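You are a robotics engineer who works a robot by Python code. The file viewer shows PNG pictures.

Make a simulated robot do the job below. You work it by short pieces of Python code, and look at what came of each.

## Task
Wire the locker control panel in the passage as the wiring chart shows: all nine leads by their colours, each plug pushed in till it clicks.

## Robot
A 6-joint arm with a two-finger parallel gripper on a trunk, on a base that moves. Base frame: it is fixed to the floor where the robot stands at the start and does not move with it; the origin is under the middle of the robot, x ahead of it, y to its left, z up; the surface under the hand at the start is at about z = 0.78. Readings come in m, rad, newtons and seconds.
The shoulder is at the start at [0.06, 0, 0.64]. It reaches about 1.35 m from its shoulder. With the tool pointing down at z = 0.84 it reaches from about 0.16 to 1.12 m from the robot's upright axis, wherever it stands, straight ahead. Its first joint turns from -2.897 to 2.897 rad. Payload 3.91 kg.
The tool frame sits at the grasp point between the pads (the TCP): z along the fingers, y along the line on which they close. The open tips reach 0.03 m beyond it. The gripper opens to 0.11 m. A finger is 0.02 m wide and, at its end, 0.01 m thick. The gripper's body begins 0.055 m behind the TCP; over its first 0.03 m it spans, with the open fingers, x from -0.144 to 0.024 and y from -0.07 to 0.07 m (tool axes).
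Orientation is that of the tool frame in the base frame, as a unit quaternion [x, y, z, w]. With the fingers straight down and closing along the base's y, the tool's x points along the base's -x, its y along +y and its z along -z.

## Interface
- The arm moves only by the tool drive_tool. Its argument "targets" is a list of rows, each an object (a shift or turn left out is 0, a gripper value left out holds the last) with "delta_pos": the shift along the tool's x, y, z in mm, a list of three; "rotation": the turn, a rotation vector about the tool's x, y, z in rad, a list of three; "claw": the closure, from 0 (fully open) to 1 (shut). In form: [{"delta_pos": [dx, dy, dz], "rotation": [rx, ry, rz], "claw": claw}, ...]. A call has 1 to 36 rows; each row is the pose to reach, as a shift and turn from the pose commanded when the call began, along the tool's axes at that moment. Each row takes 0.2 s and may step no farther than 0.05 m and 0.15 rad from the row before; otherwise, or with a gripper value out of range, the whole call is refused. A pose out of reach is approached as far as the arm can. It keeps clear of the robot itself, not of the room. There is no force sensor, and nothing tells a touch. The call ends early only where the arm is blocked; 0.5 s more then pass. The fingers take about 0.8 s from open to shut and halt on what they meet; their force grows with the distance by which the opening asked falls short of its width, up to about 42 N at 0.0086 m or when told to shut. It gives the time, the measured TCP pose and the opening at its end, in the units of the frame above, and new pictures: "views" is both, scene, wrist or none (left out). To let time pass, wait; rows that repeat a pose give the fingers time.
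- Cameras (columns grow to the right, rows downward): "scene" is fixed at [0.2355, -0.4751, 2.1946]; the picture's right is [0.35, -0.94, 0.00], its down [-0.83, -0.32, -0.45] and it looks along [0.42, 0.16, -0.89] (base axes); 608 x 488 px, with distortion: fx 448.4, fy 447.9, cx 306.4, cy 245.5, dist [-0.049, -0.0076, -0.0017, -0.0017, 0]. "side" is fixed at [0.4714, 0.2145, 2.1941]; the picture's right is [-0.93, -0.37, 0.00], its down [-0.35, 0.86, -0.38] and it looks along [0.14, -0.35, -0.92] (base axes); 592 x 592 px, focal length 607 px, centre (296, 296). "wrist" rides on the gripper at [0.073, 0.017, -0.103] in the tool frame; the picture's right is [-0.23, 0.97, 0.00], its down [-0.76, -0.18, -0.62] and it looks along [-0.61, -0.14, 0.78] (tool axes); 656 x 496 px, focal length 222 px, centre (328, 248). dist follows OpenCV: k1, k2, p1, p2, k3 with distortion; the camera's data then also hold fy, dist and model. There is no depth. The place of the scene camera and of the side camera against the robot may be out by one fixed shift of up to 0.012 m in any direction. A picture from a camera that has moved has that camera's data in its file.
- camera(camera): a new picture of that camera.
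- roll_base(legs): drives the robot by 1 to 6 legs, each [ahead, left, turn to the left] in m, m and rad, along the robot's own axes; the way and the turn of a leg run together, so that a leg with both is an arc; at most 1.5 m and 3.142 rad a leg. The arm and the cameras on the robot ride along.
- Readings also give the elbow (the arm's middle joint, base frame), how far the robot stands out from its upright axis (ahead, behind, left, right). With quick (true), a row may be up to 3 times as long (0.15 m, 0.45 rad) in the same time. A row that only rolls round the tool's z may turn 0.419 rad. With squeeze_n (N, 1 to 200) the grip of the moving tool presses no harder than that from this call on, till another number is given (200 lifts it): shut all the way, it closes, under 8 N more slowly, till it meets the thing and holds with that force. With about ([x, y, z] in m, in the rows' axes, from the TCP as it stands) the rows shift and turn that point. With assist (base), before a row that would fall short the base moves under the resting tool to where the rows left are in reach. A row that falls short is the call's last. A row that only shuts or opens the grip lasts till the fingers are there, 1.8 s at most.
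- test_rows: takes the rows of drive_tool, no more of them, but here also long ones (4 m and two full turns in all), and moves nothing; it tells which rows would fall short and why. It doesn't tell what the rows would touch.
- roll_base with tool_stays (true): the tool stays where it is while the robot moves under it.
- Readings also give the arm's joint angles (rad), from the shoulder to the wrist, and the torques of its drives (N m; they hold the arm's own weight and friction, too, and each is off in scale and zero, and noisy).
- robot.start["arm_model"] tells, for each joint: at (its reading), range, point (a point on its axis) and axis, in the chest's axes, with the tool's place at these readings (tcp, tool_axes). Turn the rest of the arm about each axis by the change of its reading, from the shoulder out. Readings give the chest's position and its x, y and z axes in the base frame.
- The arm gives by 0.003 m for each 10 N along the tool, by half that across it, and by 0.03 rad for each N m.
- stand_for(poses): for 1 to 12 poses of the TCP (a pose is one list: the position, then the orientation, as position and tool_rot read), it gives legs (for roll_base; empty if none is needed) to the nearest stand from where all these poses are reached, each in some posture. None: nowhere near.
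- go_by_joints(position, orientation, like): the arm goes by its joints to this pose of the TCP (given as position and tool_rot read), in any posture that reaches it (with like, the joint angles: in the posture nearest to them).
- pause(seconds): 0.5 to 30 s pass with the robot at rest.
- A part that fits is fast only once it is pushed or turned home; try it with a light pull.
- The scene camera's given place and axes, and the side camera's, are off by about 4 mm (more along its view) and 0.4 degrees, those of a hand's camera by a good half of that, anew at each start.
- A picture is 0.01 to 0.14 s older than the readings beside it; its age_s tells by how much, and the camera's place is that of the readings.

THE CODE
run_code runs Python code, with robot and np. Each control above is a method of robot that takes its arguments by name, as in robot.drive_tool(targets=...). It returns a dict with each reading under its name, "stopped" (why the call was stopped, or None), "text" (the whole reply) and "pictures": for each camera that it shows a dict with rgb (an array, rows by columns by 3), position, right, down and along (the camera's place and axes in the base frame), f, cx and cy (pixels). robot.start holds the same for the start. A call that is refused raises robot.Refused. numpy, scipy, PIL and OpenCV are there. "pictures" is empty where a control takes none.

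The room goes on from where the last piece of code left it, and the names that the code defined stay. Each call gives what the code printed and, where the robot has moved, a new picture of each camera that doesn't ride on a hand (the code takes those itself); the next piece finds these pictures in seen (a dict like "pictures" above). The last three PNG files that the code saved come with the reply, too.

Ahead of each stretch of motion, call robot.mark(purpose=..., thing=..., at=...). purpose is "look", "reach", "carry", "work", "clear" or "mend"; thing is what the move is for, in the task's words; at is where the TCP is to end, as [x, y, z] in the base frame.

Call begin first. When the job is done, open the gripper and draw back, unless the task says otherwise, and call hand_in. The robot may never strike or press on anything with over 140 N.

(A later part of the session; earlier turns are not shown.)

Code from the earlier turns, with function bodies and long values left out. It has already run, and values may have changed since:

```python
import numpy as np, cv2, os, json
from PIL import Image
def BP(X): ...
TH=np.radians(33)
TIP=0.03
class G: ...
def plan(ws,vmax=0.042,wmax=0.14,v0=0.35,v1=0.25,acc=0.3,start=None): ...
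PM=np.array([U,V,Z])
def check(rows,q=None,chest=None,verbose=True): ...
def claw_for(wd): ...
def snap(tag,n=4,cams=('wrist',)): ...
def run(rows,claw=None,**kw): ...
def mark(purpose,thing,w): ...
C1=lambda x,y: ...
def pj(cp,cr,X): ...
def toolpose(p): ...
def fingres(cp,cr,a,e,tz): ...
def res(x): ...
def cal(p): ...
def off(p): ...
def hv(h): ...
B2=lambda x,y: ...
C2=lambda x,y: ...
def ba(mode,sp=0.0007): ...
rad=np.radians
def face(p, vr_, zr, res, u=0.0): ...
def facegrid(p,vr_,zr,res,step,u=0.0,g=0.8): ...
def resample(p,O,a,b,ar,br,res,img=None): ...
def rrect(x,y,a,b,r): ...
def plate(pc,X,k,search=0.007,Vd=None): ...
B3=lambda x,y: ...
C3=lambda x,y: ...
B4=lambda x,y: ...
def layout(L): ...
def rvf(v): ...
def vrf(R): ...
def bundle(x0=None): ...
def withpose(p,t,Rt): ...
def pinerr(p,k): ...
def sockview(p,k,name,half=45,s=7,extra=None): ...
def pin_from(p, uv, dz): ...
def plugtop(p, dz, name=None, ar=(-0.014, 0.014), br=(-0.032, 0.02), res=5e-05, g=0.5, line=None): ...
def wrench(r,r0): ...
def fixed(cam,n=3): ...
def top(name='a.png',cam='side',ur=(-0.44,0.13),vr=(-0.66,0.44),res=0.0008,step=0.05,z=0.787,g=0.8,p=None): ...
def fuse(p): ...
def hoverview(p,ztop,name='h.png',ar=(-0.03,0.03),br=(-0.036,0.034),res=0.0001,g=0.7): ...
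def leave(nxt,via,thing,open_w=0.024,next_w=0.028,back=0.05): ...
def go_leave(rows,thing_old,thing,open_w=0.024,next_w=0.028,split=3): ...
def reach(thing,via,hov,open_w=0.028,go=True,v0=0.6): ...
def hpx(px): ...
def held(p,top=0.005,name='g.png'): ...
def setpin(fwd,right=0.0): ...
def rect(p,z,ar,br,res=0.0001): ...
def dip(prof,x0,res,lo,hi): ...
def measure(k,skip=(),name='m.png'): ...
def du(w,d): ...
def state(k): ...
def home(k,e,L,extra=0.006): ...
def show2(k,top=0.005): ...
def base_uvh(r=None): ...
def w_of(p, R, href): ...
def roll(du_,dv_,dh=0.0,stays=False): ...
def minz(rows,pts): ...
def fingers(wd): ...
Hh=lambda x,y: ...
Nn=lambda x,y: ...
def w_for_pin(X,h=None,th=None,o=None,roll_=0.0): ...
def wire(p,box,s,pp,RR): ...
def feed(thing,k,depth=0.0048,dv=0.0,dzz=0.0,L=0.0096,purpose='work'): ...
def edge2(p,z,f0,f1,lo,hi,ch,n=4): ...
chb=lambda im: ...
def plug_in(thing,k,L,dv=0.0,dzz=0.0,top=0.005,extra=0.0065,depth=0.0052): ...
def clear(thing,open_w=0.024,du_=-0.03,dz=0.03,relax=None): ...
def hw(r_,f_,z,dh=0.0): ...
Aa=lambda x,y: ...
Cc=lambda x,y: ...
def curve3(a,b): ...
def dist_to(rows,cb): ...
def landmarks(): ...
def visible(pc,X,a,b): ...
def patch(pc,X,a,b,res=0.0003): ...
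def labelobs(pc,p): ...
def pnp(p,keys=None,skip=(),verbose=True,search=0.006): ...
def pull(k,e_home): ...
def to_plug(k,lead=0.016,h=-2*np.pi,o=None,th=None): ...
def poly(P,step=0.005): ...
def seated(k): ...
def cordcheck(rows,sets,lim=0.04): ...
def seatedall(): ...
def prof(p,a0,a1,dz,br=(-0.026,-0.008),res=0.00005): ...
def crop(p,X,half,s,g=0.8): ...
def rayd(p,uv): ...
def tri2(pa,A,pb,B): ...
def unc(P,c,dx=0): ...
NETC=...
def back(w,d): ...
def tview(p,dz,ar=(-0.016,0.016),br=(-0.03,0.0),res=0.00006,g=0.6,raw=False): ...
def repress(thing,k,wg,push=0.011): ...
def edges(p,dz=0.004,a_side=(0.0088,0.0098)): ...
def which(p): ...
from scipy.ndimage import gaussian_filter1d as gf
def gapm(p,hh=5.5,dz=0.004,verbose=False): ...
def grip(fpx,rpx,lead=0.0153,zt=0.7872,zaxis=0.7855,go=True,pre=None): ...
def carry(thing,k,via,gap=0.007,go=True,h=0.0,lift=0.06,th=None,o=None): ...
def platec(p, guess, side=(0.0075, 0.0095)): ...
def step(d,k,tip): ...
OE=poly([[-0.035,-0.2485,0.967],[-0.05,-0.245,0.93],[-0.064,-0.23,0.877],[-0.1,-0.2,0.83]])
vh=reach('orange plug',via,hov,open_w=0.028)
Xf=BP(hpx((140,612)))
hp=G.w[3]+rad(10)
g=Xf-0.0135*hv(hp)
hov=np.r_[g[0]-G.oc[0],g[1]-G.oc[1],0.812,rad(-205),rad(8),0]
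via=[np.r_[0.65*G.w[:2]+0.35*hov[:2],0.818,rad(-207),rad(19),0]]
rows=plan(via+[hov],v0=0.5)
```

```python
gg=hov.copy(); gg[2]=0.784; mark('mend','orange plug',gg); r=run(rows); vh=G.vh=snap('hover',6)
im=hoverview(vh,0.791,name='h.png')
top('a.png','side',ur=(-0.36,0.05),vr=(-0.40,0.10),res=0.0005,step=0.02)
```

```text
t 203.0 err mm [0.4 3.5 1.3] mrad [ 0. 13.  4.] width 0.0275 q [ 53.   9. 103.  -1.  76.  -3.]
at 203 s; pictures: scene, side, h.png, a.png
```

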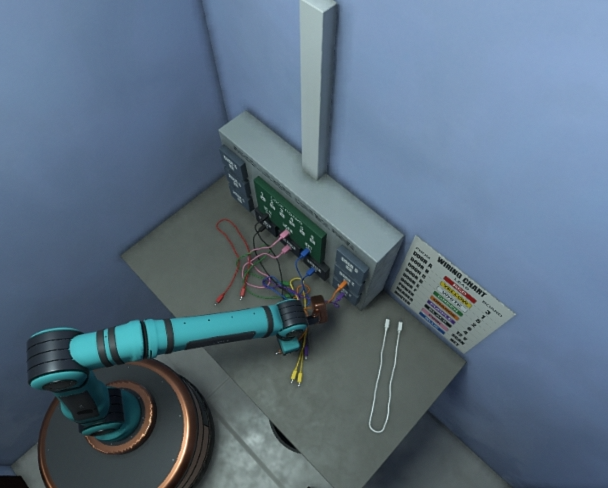

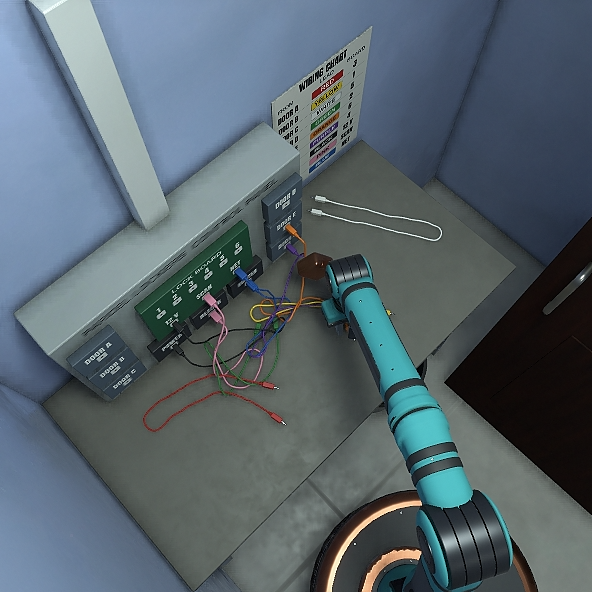

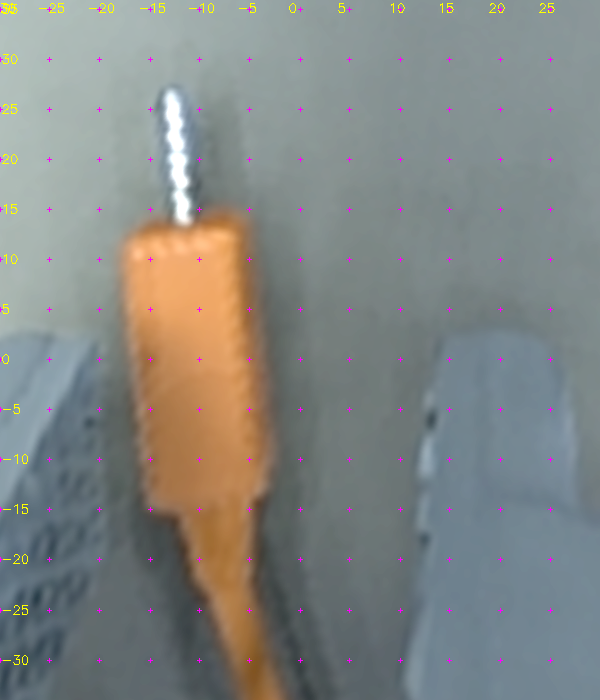

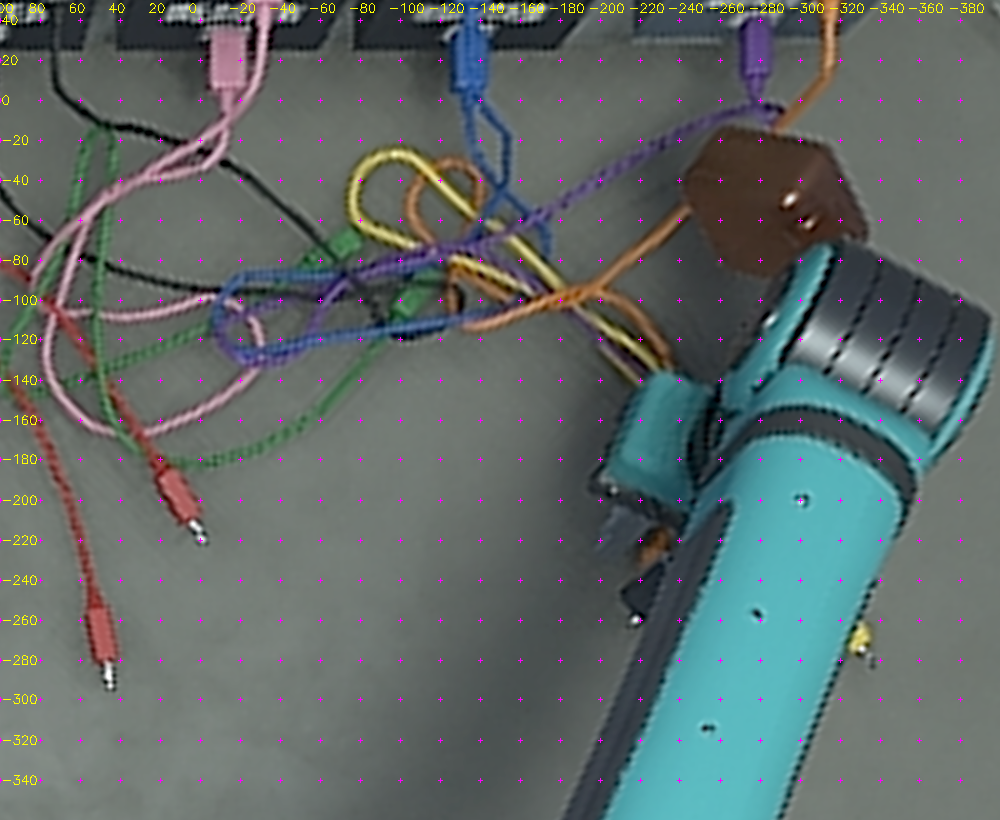

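```python
def gripw(fpx,rpx,lead=0.0153,zt=0.7872,th=TH):
    Xf,Xr=BP(hpx(fpx)),BP(hpx(rpx)); d=Xf-Xr; h=np.arctan2(d[1],d[0]); h=G.w[3]+(h-G.w[3]+np.pi)%(2*np.pi)-np.pi
    t,Rt=G.vh['pose']; o=PM@(t-G.vh['cmd'][0]); o=np.r_[0.5*(o[:2]+G.oc[:2]),G.oc[2]] 
    g=Xf-lead*hv(h); g[2]=zt; print('plug',Xf,'heading',round(np.degrees(h),1),'len',round(np.linalg.norm(d)*1000,1)); return np.r_[g-o,h,th,0]
def down(wg,close=True):
    wm=wg.copy(); wm[2]=wg[2]+0.6*(G.w[2]-wg[2]); rows=plan([wm,wg],vmax=0.016,wmax=0.08,v1=0.3); check(rows)
    return run(np.vstack([rows,[wg]]),claw=[G.claw]*len(rows)+[1.0])
wg=gripw((178,235),(200,510),zt=0.7845,th=rad(8)); wg[3]=rad(-203)
r=down(wg)
w1=wg.copy(); w1[:2]=[-0.247,-0.208]; w1[2]+=0.0005; w1[3]=rad(-256)
w2=w1.copy(); w2[2]=0.7866; w2[4]=TH
ra=plan([w1],v0=0.4,v1=0.4); rb=plan([w2],start=w1,v0=0.5,v1=0.4); check(np.vstack([ra,rb]))
if 0.0095<r['width']<0.012:
    mark('mend','orange plug',w2)
    r=run(np.vstack([ra,[w1],rb]),claw=[1.0]*len(ra)+[claw_for(0.016)]*(len(rb)+1))
    vh=G.vh=snap('hover',6); im=hoverview(vh,0.791,name='h.png')
top('a.png','side',ur=(-0.36,0.05),vr=(-0.40,0.10),res=0.0005,step=0.02)
```

```text
plug [-0.2514 -0.2203  0.791 ] heading -200.4 len 27.6
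5 rows; q end [ 54.  11. 105.  -1.  72.  -6.] margin [110.  94.  42. 163.  40. 166.] min|q6| 72.0 {}
t 204.8 err mm [0.8 2.6 1.8] mrad [-4.  8.  0.] width 0.0108 q [ 54.  10. 105.  -1.  73.  -6.]
14 rows; q end [ 61.  16. 102.  20.  89.  34.] margin [103.  92.  39. 144.  26. 129.] min|q6| 69.0 {('copper', 'table'): 19}
t 208.4 err mm [-0.3  2.2  1.4] mrad [-2. 11.  6.] width 0.016 q [ 61.  15. 102.  20.  89.  35.]
at 209 s; pictures: scene, side, h.png, a.png
```

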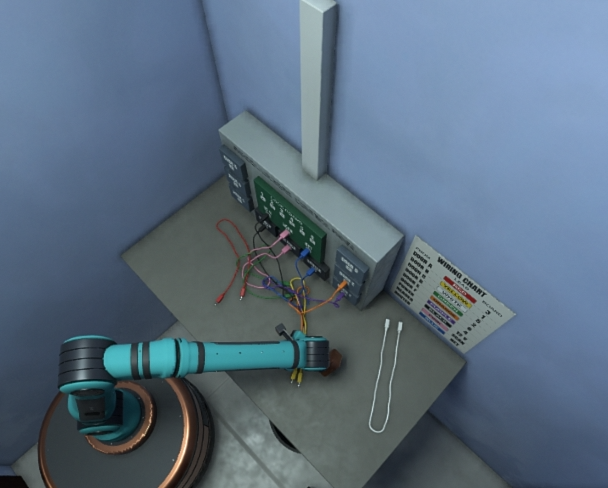

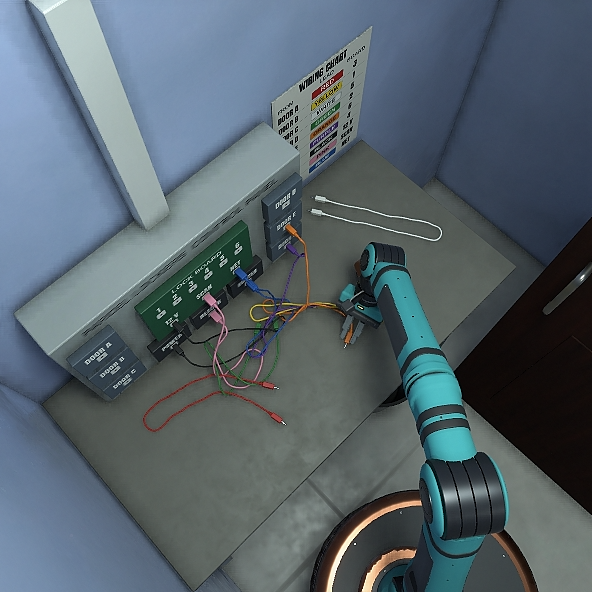

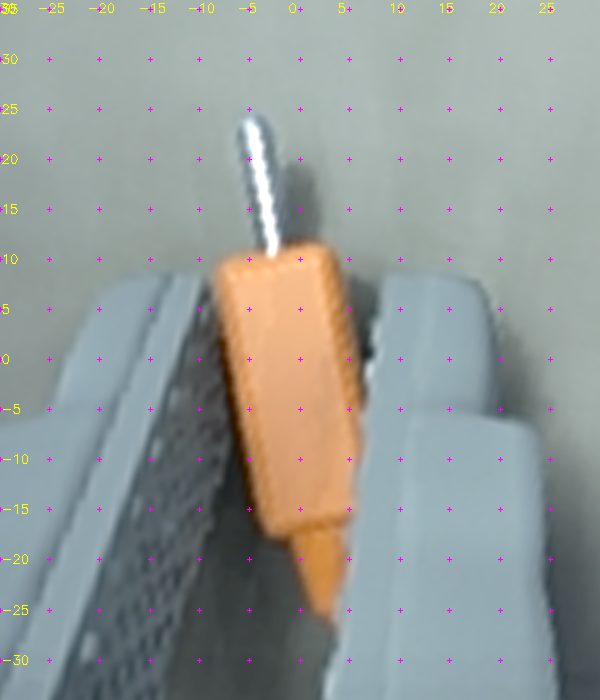

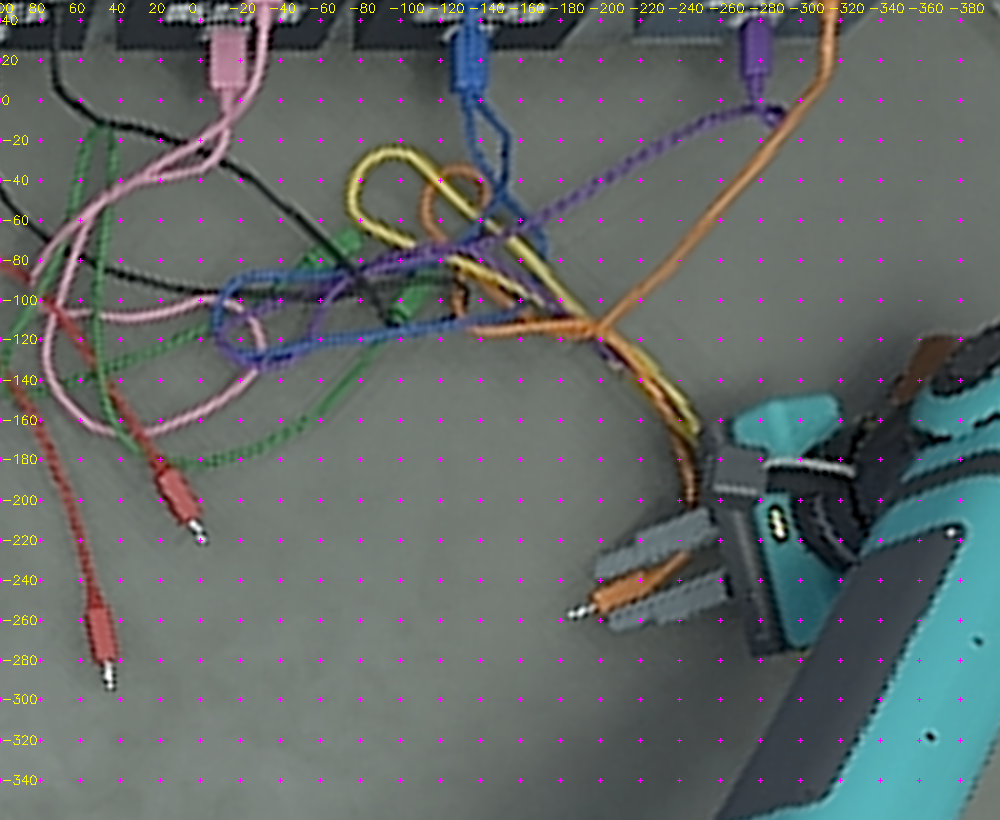

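```python
wg=gripw((272,253),(317,527),zt=0.7866); wg[3]=G.w[3]+rad(7)
r=run([wg,wg],claw=[G.claw,1.0])
def gripped(zaxis=0.7855):
    G.vg=p=snap('grip',6); t,Rt=fuse(p); G.dz=zaxis-BP(t+TIP*Rt[:,2])[2]; print('dz',round(G.dz*1000,2),'cam/read z',(off(p)[2]*1000).round(1),((p['r']['position'][2]-G.p[2])*1000).round(1)); held(p,0.0055); return p
p=gripped()
```

```text
plug [-0.253  -0.1961  0.791 ] heading -246.7 len 27.8
t 210.0 err mm [0.  3.5 2. ] mrad [ 6. 11.  7.] width 0.0105 q [ 60.  17. 100.  17.  92.  29.]
dz -2.55 cam/read z 3.7 2.0
at 210 s; pictures: scene, side, g.png
```

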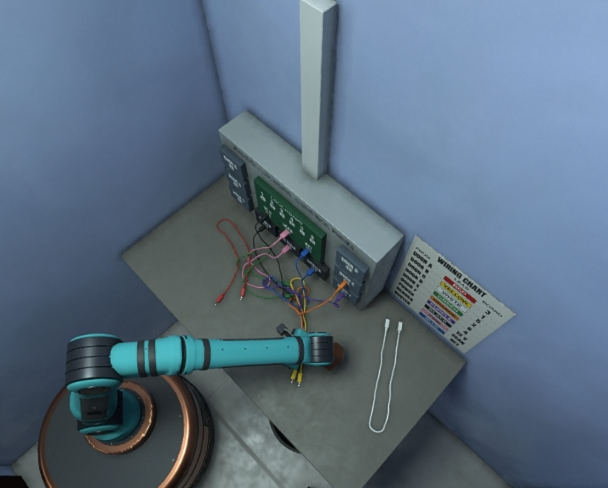

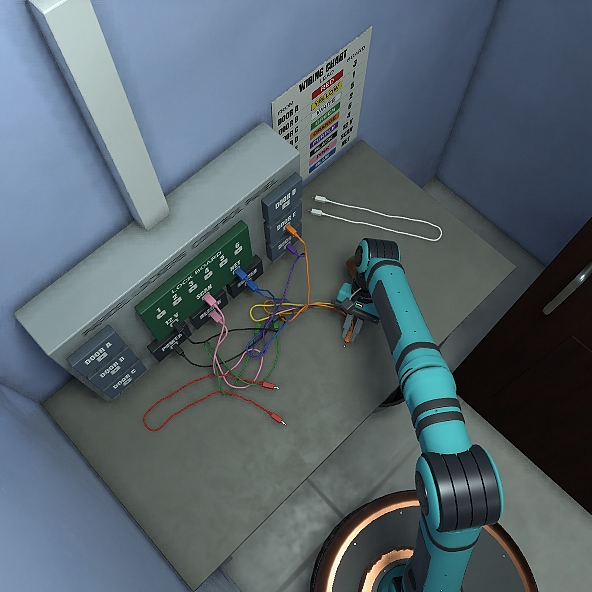

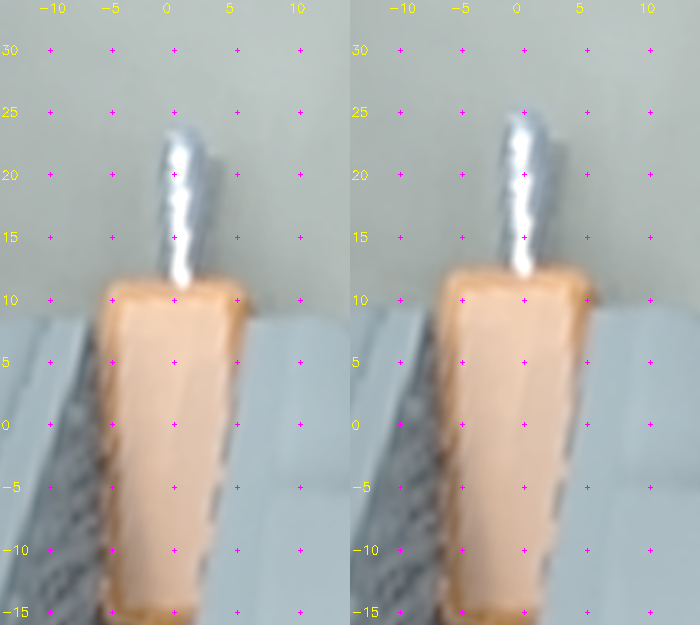

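```python
gs=[p for p in G.views if p['tag']=='grip'][-3:]
G.vg2=snap('grip2',16)
Image.fromarray(np.hstack([plugtop(p,d+0.0055,ar=(-0.008,0.008),br=(-0.031,-0.007),res=0.00003,g=1.3) for p,d in zip(gs[:2]+[G.vg2],(-0.002,-0.0029,-0.0025))])).save('m.png')
```

```text
at 210 s; pictures: m.png
```

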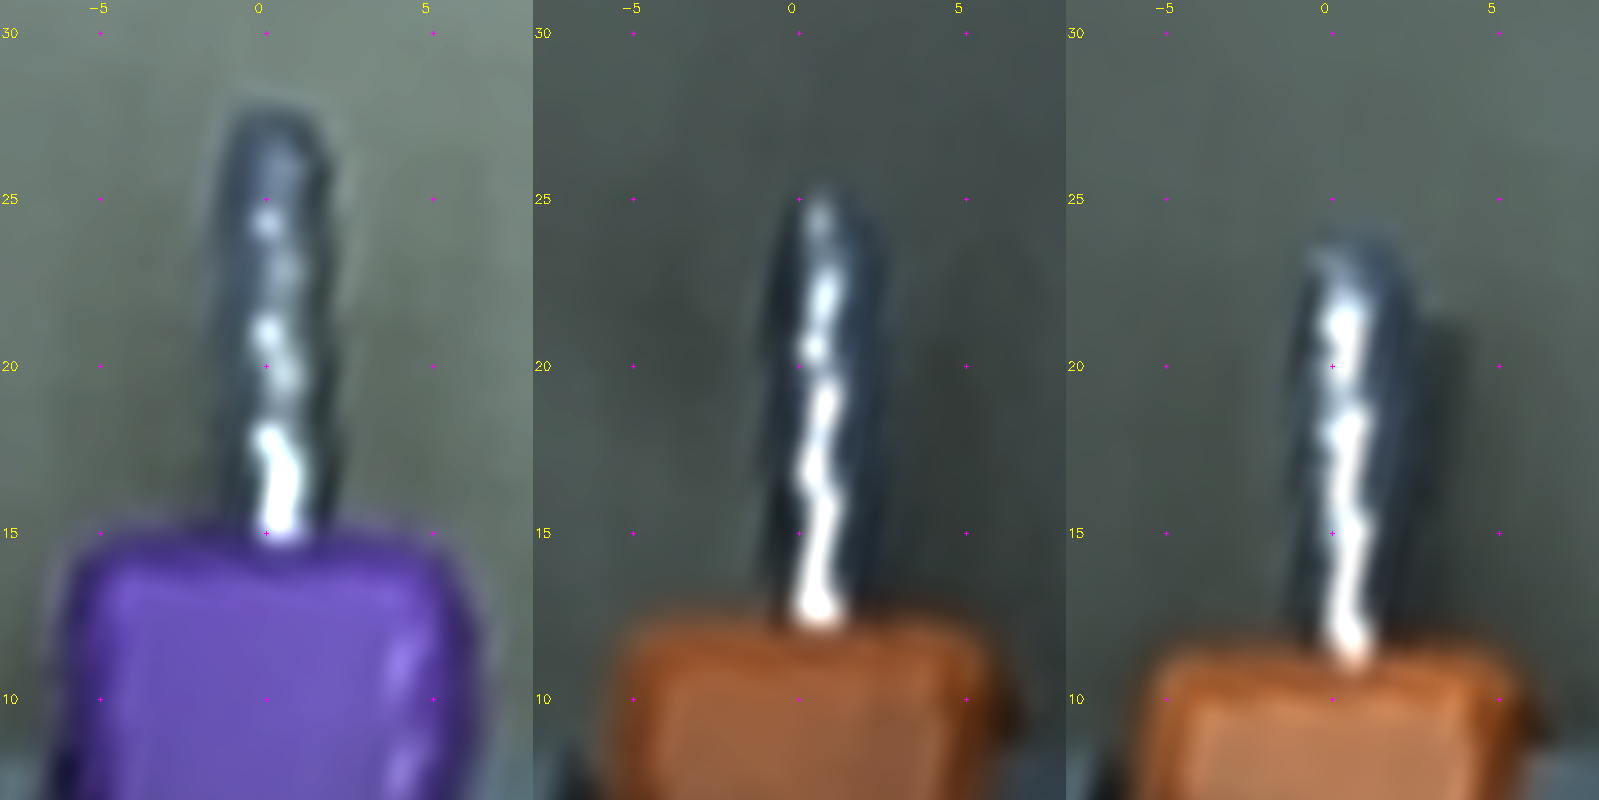

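```python
for p in G.views:
    if p['tag']=='mouth' and 'pose' in p:
        t=p['pose'][0]; c=p['cmd'][0]; print(which(p),'pnp',(PM@(t-c)*1000).round(1),'cam',(off(p)*1000).round(1),'read',(PM@(np.array(p['r']['position'])-c)*1000).round(1))
for p in G.views:
    if p['tag'] in('grip','hover'):
        c=p['cmd'][0]; print(p['tag'],p['r']['t'],p['w'][:3].round(3),'cam',(off(p)*1000).round(1),'read',(PM@(np.array(p['r']['position'])-c)*1000).round(1))
```

```text
POWER pnp [-1.5  0.3  0.8] cam [-3.5 -0.8  0.7] read [-2.4  0.2 -0.4]
12V pnp [-0.4  1.7  0.8] cam [-0.1  2.4  0.9] read [-1.5  1.9  0. ]
NET pnp [-0.4  2.7 -0.3] cam [-2.2  0.8  1.4] read [-0.9  0.8  0.5]
ROUTER pnp [1.  0.7 2.4] cam [-0.6  1.3  2.7] read [-0.1  1.7  2.1]
NET pnp [ 0.3  2.1 -0.5] cam [-1.8  1.9  0.8] read [-0.5  1.8  0.1]
READER pnp [-0.3  3.9 -1.6] cam [-1.8  3.3  0.2] read [-0.4  3.6 -1.5]
SCAN pnp [ 2.5  2.7 -1.1] cam [ 1.6  2.2 -1. ] read [ 1.4  3.9 -1.7]
F pnp [ 1.3 -0.2 -0. ] cam [0.7 0.4 1.6] read [ 1.1  1.  -1.2]
E pnp [2.6 2.4 0.5] cam [2.3 3.2 0.9] read [ 1.4  4.2 -0.4]
grip 5.3 [-0.339 -0.231  0.787] cam [-2.3  1.   1.8] read [-2.9  1.5  0.4]
hover 28.4 [-0.366 -0.279  0.812] cam [-2.8  2.9  3.1] read [-2.2  4.6  0.7]
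grip 30.1 [-0.361 -0.28   0.787] cam [-1.3  0.8  3.8] read [-1.4  1.7  3. ]
hover 45.9 [-0.075 -0.319  0.815] cam [-3.3  3.8  3.6] read [-3.6  4.1  1.9]
grip 54.0 [-0.076 -0.318  0.785] cam [-2.5  2.7  4.2] read [-1.6  2.   2. ]
hover 78.0 [-0.143 -0.325  0.812] cam [-3.4  1.1  1.1] read [-1.4  2.4 -0.5]
grip 82.0 [-0.145 -0.298  0.786] cam [-1.2  2.4  2.9] read [-1.6  1.4  0.6]
hover 103.8 [-0.279  0.289  0.812] cam [-3.2 -0.4  0.5] read [-3.   0.6 -0.5]
grip 105.5 [-0.278  0.289  0.786] cam [-2.   1.5  1.3] read [-2.4  2.6  0.6]
hover 121.3 [-0.239  0.294  0.812] cam [-4.   1.1  3. ] read [-4.1  2.7  0.6]
grip 123.0 [-0.236  0.291  0.786] cam [-3.5  1.3  2.4] read [-2.8  0.6  0.8]
hover 148.5 [-0.174 -0.292  0.812] cam [1.1 1.8 0.2] read [ 0.6  2.4 -0.4]
grip 150.1 [-0.176 -0.287  0.787] cam [1.6 2.2 2.3] read [0.8 2.2 0.1]
hover 177.8 [-0.335 -0.077  0.812] cam [-0.6  5.3  2. ] read [0.  3.  0.4]
grip 180.1 [-0.329 -0.079  0.787] cam [1.6 1.2 2.9] read [-0.2  2.   1.9]
hover 201.0 [-0.266 -0.188  0.812] cam [ 0.2 -0.5  4.5] read [ 0.3 -0.7  4.3]
hover 203.0 [-0.235 -0.217  0.812] cam [1.5 3.2 3.7] read [0.4 3.5 1.3]
hover 208.4 [-0.247 -0.208  0.787] cam [-1.3  2.6  2.7] read [-0.3  2.2  1.4]
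grip 210.0 [-0.247 -0.212  0.786] cam [0.6 1.8 3.7] read [0.  3.5 2. ]
at 210 s; pictures: none, as the robot has not moved
```

```python
def gripped(zaxis=0.7855):
    G.vg=p=snap('grip',8); t,Rt=fuse(p); zc=off(p)[2]; zr=p['r']['position'][2]-G.p[2]
    G.dz=zaxis-(G.w[2]+0.5*(zc-0.0008+zr+0.0004)+0.0003); print('dz',round(G.dz*1000,2),'cam/read z',round(zc*1000,1),round(zr*1000,1)); held(p,0.0055); return p
G.dz=-0.0038; setpin(25.7,0.1)
via=[[-0.225,-0.20,0.885,rad(-275),rad(31),0],[-0.175,-0.16,0.965,rad(-320),rad(32),0],[-0.12,-0.12,1.03,rad(-354),rad(34),0]]
p=carry('orange plug','6',via,h=-2*np.pi,th=TH+0.04,o=np.array([0.001,0.0022,0.0]),lift=0.045)
top('a.png','side')
```

```text
19 rows; q end [ 42.   6.  88.  13.  53. 158.] margin [103.  83.  47. 131.  21.  14.] min|q6| 53.0 {('copper', 'table'): 33}
{}
t 214.3 err mm [3.9 2.  0.6] mrad [-0. 10.  3.] width 0.0106 q [ 42.   6.  87.  13.  53. 158.]
pnp ['D', '1', '2', '3', '4', '5', '6'] ['3t', '5t', '6t'] max res 2.7 sd [0.05 0.06 0.05] true-cmd [3.5 1.  1.1] [ 0.1 10.6  5.3]
pin - socket (u,v,z) mm [-4.84 -0.98  0.6 ] tool turn mrad [  0.2 -29.4   5.3]
face at 30.54
at 214 s; pictures: scene, side, m.png, a.png
```

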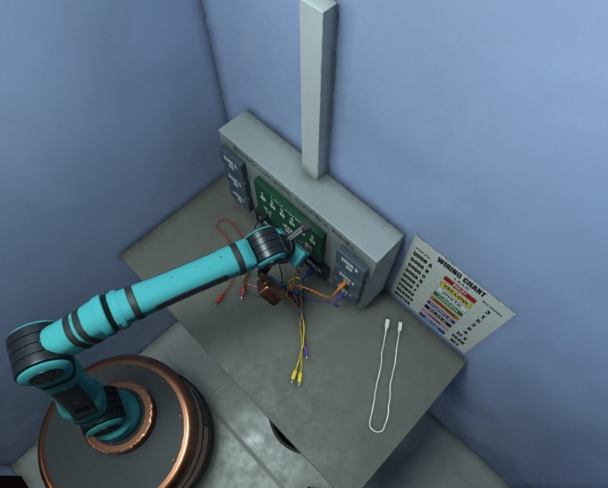

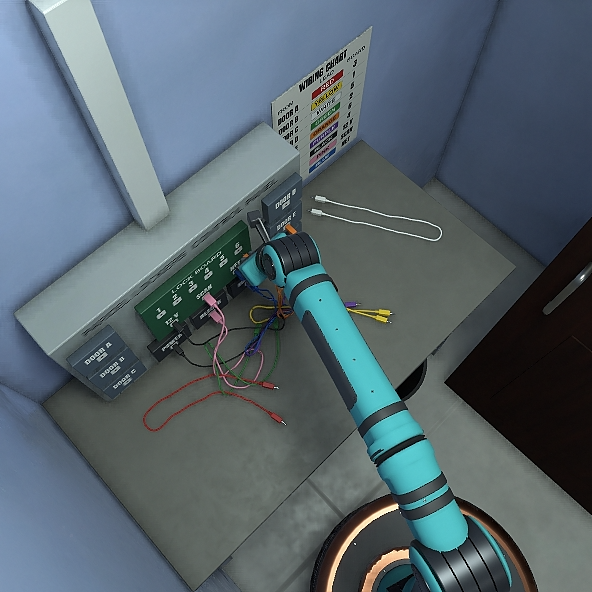

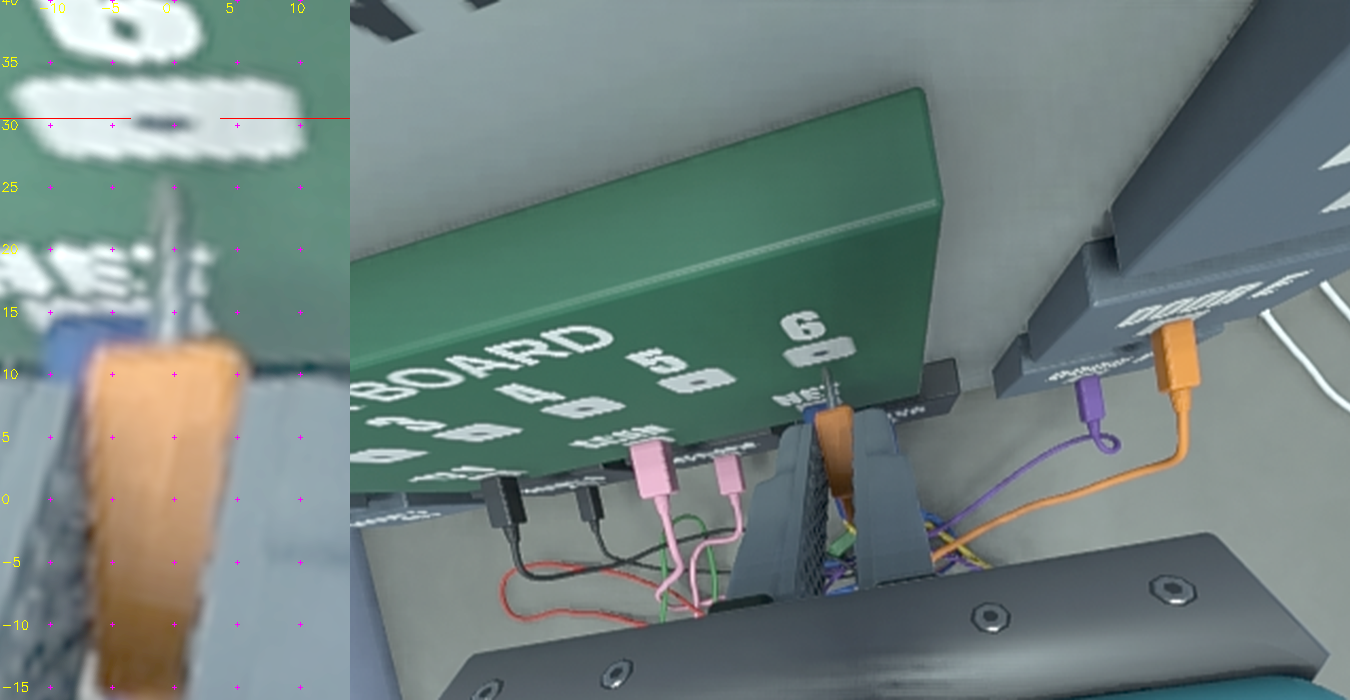

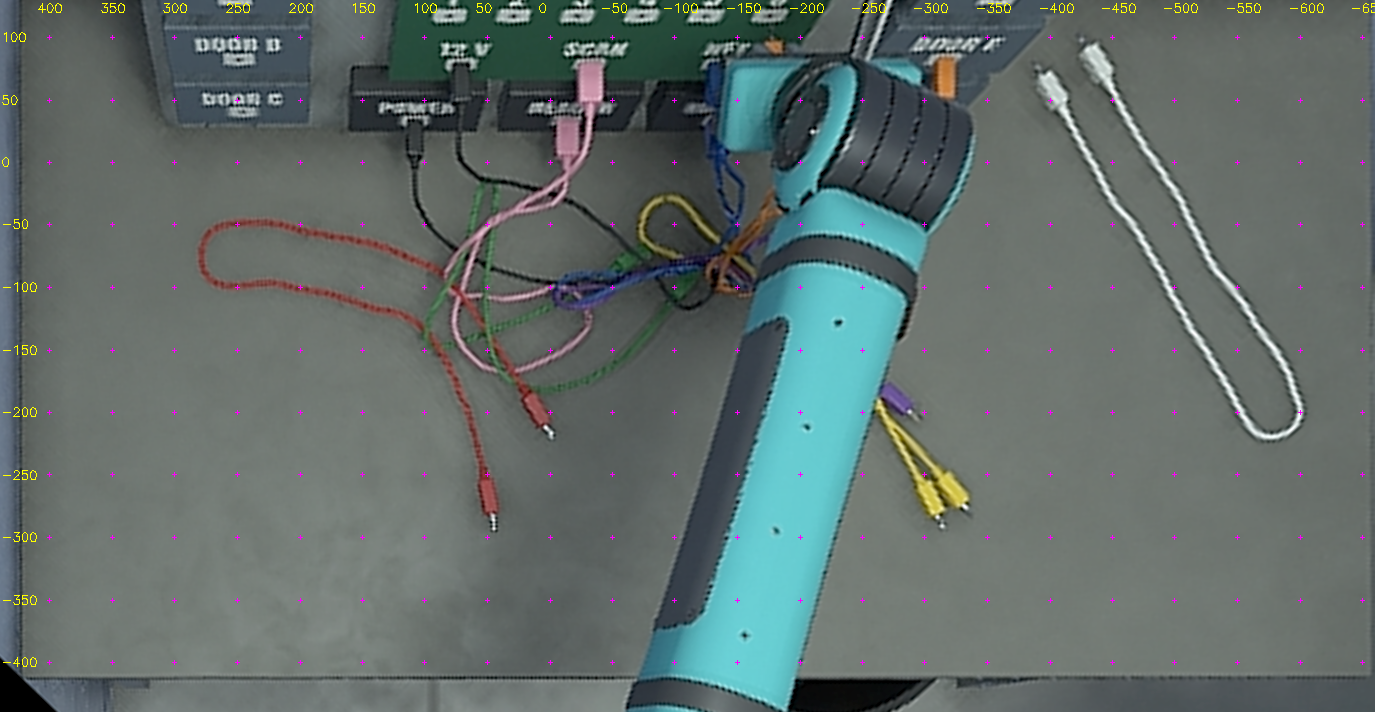

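```python
def jack(thing,k,tip,dv=0.0,dzz=0.0,depth=0.0072,extra=0.0085,L=0.014,resume=False):
    if not resume:
        e=feed(thing,k,dv=dv,dzz=dzz,L=L,depth=depth)
        if e[0]<0.0028: print('NOT ENTERED'); Image.fromarray(plugtop(G.vs,G.dz,br=(-0.04,0.016),res=0.00008,line=k)).save('m.png'); return False
    else: e=None
    eh=G.eh=home(k,e,L,extra); dh=tip-platec(G.vs,tip-eh[0]*1000)[0]; print('   depth by plate',round(dh,2))
    if dh<13.6 or G.F[0]>-15: print('NOT HOME?'); show2(k,0.0055); return False
    d=0.00030*(-G.F[0]+9.0); run([du(G.w,-d*0.6),du(G.w,-d)]); ep=state(k); dp=tip-platec(G.vs,tip-ep[0]*1000)[0]; print('   depth by plate',round(dp,2))
    Image.fromarray(np.hstack([plugtop(p,G.dz+0.0055,ar=(-0.013,0.013),br=(-0.023,-0.006),res=0.00005,g=0.9,line=k) for p in (G.vhome,G.vs)])).save('m.png')
    ok=abs(dp-dh)<0.25; print('holds' if ok else 'MOVED'); return ok
ok=jack('orange plug into socket 6','6',25.7,dv=-0.0004)
```

```text
t 215.6 err mm [ 0.1  2.4 -0.3] mrad [-1. 12.  9.] width 0.0106 q [ 42.   7.  86.  12.  54. 158.]
pin - socket (u,v,z) mm [ 4.78 -0.32 -0.14] tool turn mrad [  2.1 -25.9   7. ]
   force [-2.2  1.9  1. ] ['2', '3', '4', '5']
t 217.0 err mm [-5.9  1.3  1.7] mrad [ 2. 32.  3.] width 0.0105 q [ 41.   9.  84.  12.  55. 159.]
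no plates
no landmarks
pin - socket (u,v,z) mm [12.72  0.18 -0.26] tool turn mrad [ 1.9 -5.4  3.7]
   force [-20.1  -0.4  -2.9] []
   depth by plate 13.54
NOT HOME?
face at 13.01
face at 13.01
at 217 s; pictures: scene, side, m.png
```

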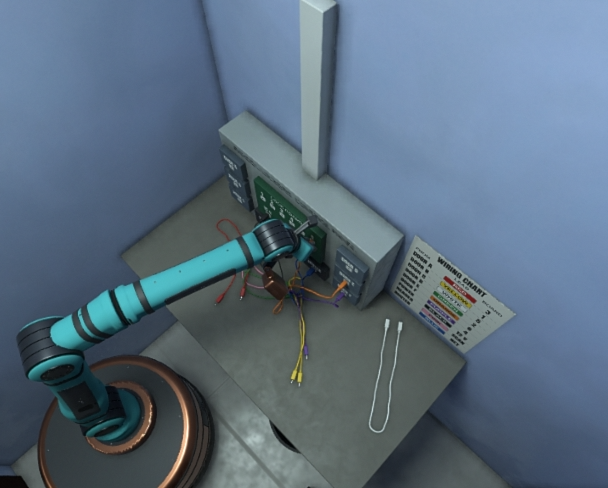

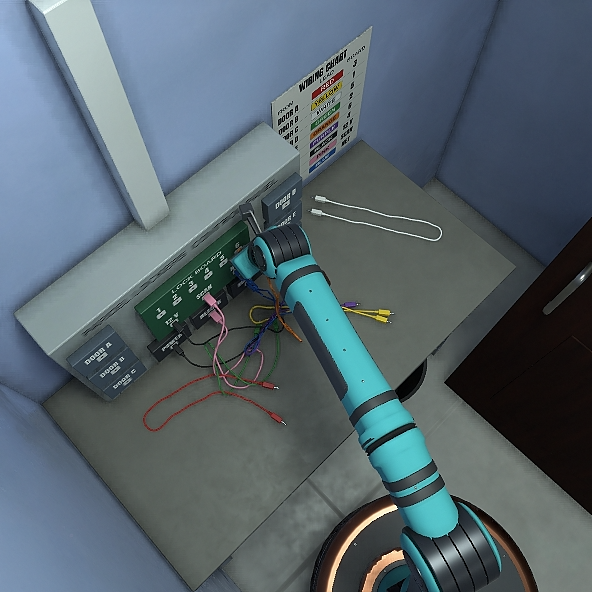

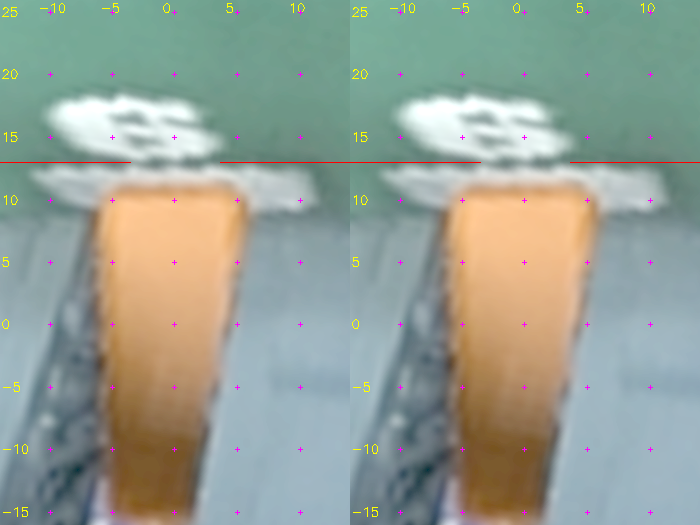

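```python
def gapj(p,lead,side=(0.0075,0.0095),dz=None):
    dz=G.dz if dz is None else dz
    pc=dict(p); pc['w']=np.r_[p['w'][:4],TH,0]; res=0.00005; br=(-(lead+6)/1000,-(lead-6)/1000); x=(-(br[0]+(np.arange(240)+.5)*res)*1000)[::-1]
    c=tview(pc,dz+0.0055,ar=(-0.003,0.004),br=br,res=res,raw=True).mean(1)[::-1]; s=tview(pc,dz+0.0055,ar=side,br=br,res=res,raw=True).mean(1)[::-1].min(1)
    def cen(m,g): 
        w=np.maximum(g[m]-0.5*g[m].max(),0); return (x[m]*w).sum()/w.sum()
    ch=np.argmin(c[(x>lead-4)&(x<lead-2)].mean(0)); xs=cen(np.abs(x-lead)<0.9,np.gradient(gf(c[:,ch],2)))
    g=np.gradient(gf(s,2)); sl=(lead+11.2)/150
    lo=cen((x>lead-3.2)&(x<lead+0.2),g); hi=cen((x>lo+2.2)&(x<lo+4.1),-g)
    return round((lo+hi)/2+5.5*sl-xs,2),round(xs,2),round(lo,2),round(hi,2)
ins=[p for p in G.views if p['tag']=='in']
for p in ins[-18:]:
    k=which(p); ld,dz={'F':(14.8,-0.002),'E':(12.2,-0.0029),'6':(11.4,-0.0038)}.get(k,(12,-0.003)); print(k,p['r']['t'],*gapj(p,ld,dz=dz))
```

```text
F 159.9 1.61 14.88 13.86 17.21
F 160.7 1.43 14.94 13.52 17.32
F 161.3 0.49 14.79 12.88 15.78
F 161.8 0.47 14.76 12.84 15.7
F 162.4 0.56 14.72 12.99 15.65
F 163.3 0.58 14.81 12.73 16.15
E 187.1 -0.09 12.11 9.34 12.98
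E 188.6 0.21 11.7 9.78 12.33
E 189.1 2.33 12.45 12.27 15.57
E 189.8 1.79 12.32 11.6 14.92
E 190.5 1.14 12.47 11.02 14.49
E 191.1 0.45 12.01 9.96 13.25
E 191.7 0.45 11.99 9.97 13.2
E 192.5 0.39 11.97 9.97 13.04
E 193.0 0.37 11.86 9.99 12.74
E 193.9 0.45 12.0 9.94 13.25
6 215.6 1.28 11.02 10.06 12.88
6 217.0 0.29 11.34 9.32 12.28
at 217 s; pictures: none, as the robot has not moved
```

```python
def jack(thing,k,lead,dv=0.0,dzz=0.0,depth=0.0072,extra=0.009,L=0.014,stage=0):
    if stage<1:
        e=feed(thing,k,dv=dv,dzz=dzz,L=L,depth=depth)
        if e[0]<0.0028: print('NOT ENTERED'); Image.fromarray(plugtop(G.vs,G.dz,br=(-0.04,0.016),res=0.00008,line=k)).save('m.png'); return False
    if stage<2: G.eh=home(k,None,L,extra)
    gh=gapj(G.vhome,lead); print('   gap',*gh)
    if gh[0]>0.72 or G.F[0]>-15 or G.eh[0]<0.012: print('NOT HOME?'); show2(k,0.0055); return False
    d=0.00030*(-G.F[0]+9.0); run([du(G.w,-d*0.6),du(G.w,-d)]); ep=state(k); gp=gapj(G.vs,lead); print('   gap',*gp)
    Image.fromarray(np.hstack([plugtop(p,G.dz+0.0055,ar=(-0.013,0.013),br=(-(lead+9)/1000,-(lead-6)/1000),res=0.00005,g=0.9) for p in (G.vhome,G.vs)])).save('m.png')
    ok=gp[0]<0.75 and abs(gp[0]-gh[0])<0.3; print('holds' if ok else 'MOVED'); return ok
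ok=jack('orange plug into socket 6','6',11.4,stage=2)
if ok:
    G.done.add('6'); r=clear('orange plug in socket 6',open_w=0.026,du_=-0.045,dz=0.04)
    top('a.png','side',ur=(-0.36,0.05),vr=(-0.35,0.20),res=0.0004,step=0.02); top('b.png','scene',ur=(-0.36,0.05),vr=(-0.35,0.20),res=0.0004,step=0.02)
```

```text
gap 0.29 11.34 9.32 12.28
t 217.7 err mm [ 3.1  2.5 -0.6] mrad [-1.  5.  2.] width 0.0105 q [ 42.   8.  85.  12.  53. 158.]
pin - socket (u,v,z) mm [13.97 -0.14  0.01] tool turn mrad [  1.1 -32.4   3.3]
   force [ 6.7 -0.9  5.2] ['3', '5']
   gap 0.55 11.33 9.29 12.81
holds
t 219.5 err mm [ 0.6  4.3 -3.3] mrad [-1.  3.  4.] width 0.0257 q [ 43.   4.  87.  12.  56. 158.]
at 220 s; pictures: scene, side, m.png, a.png, b.png
```

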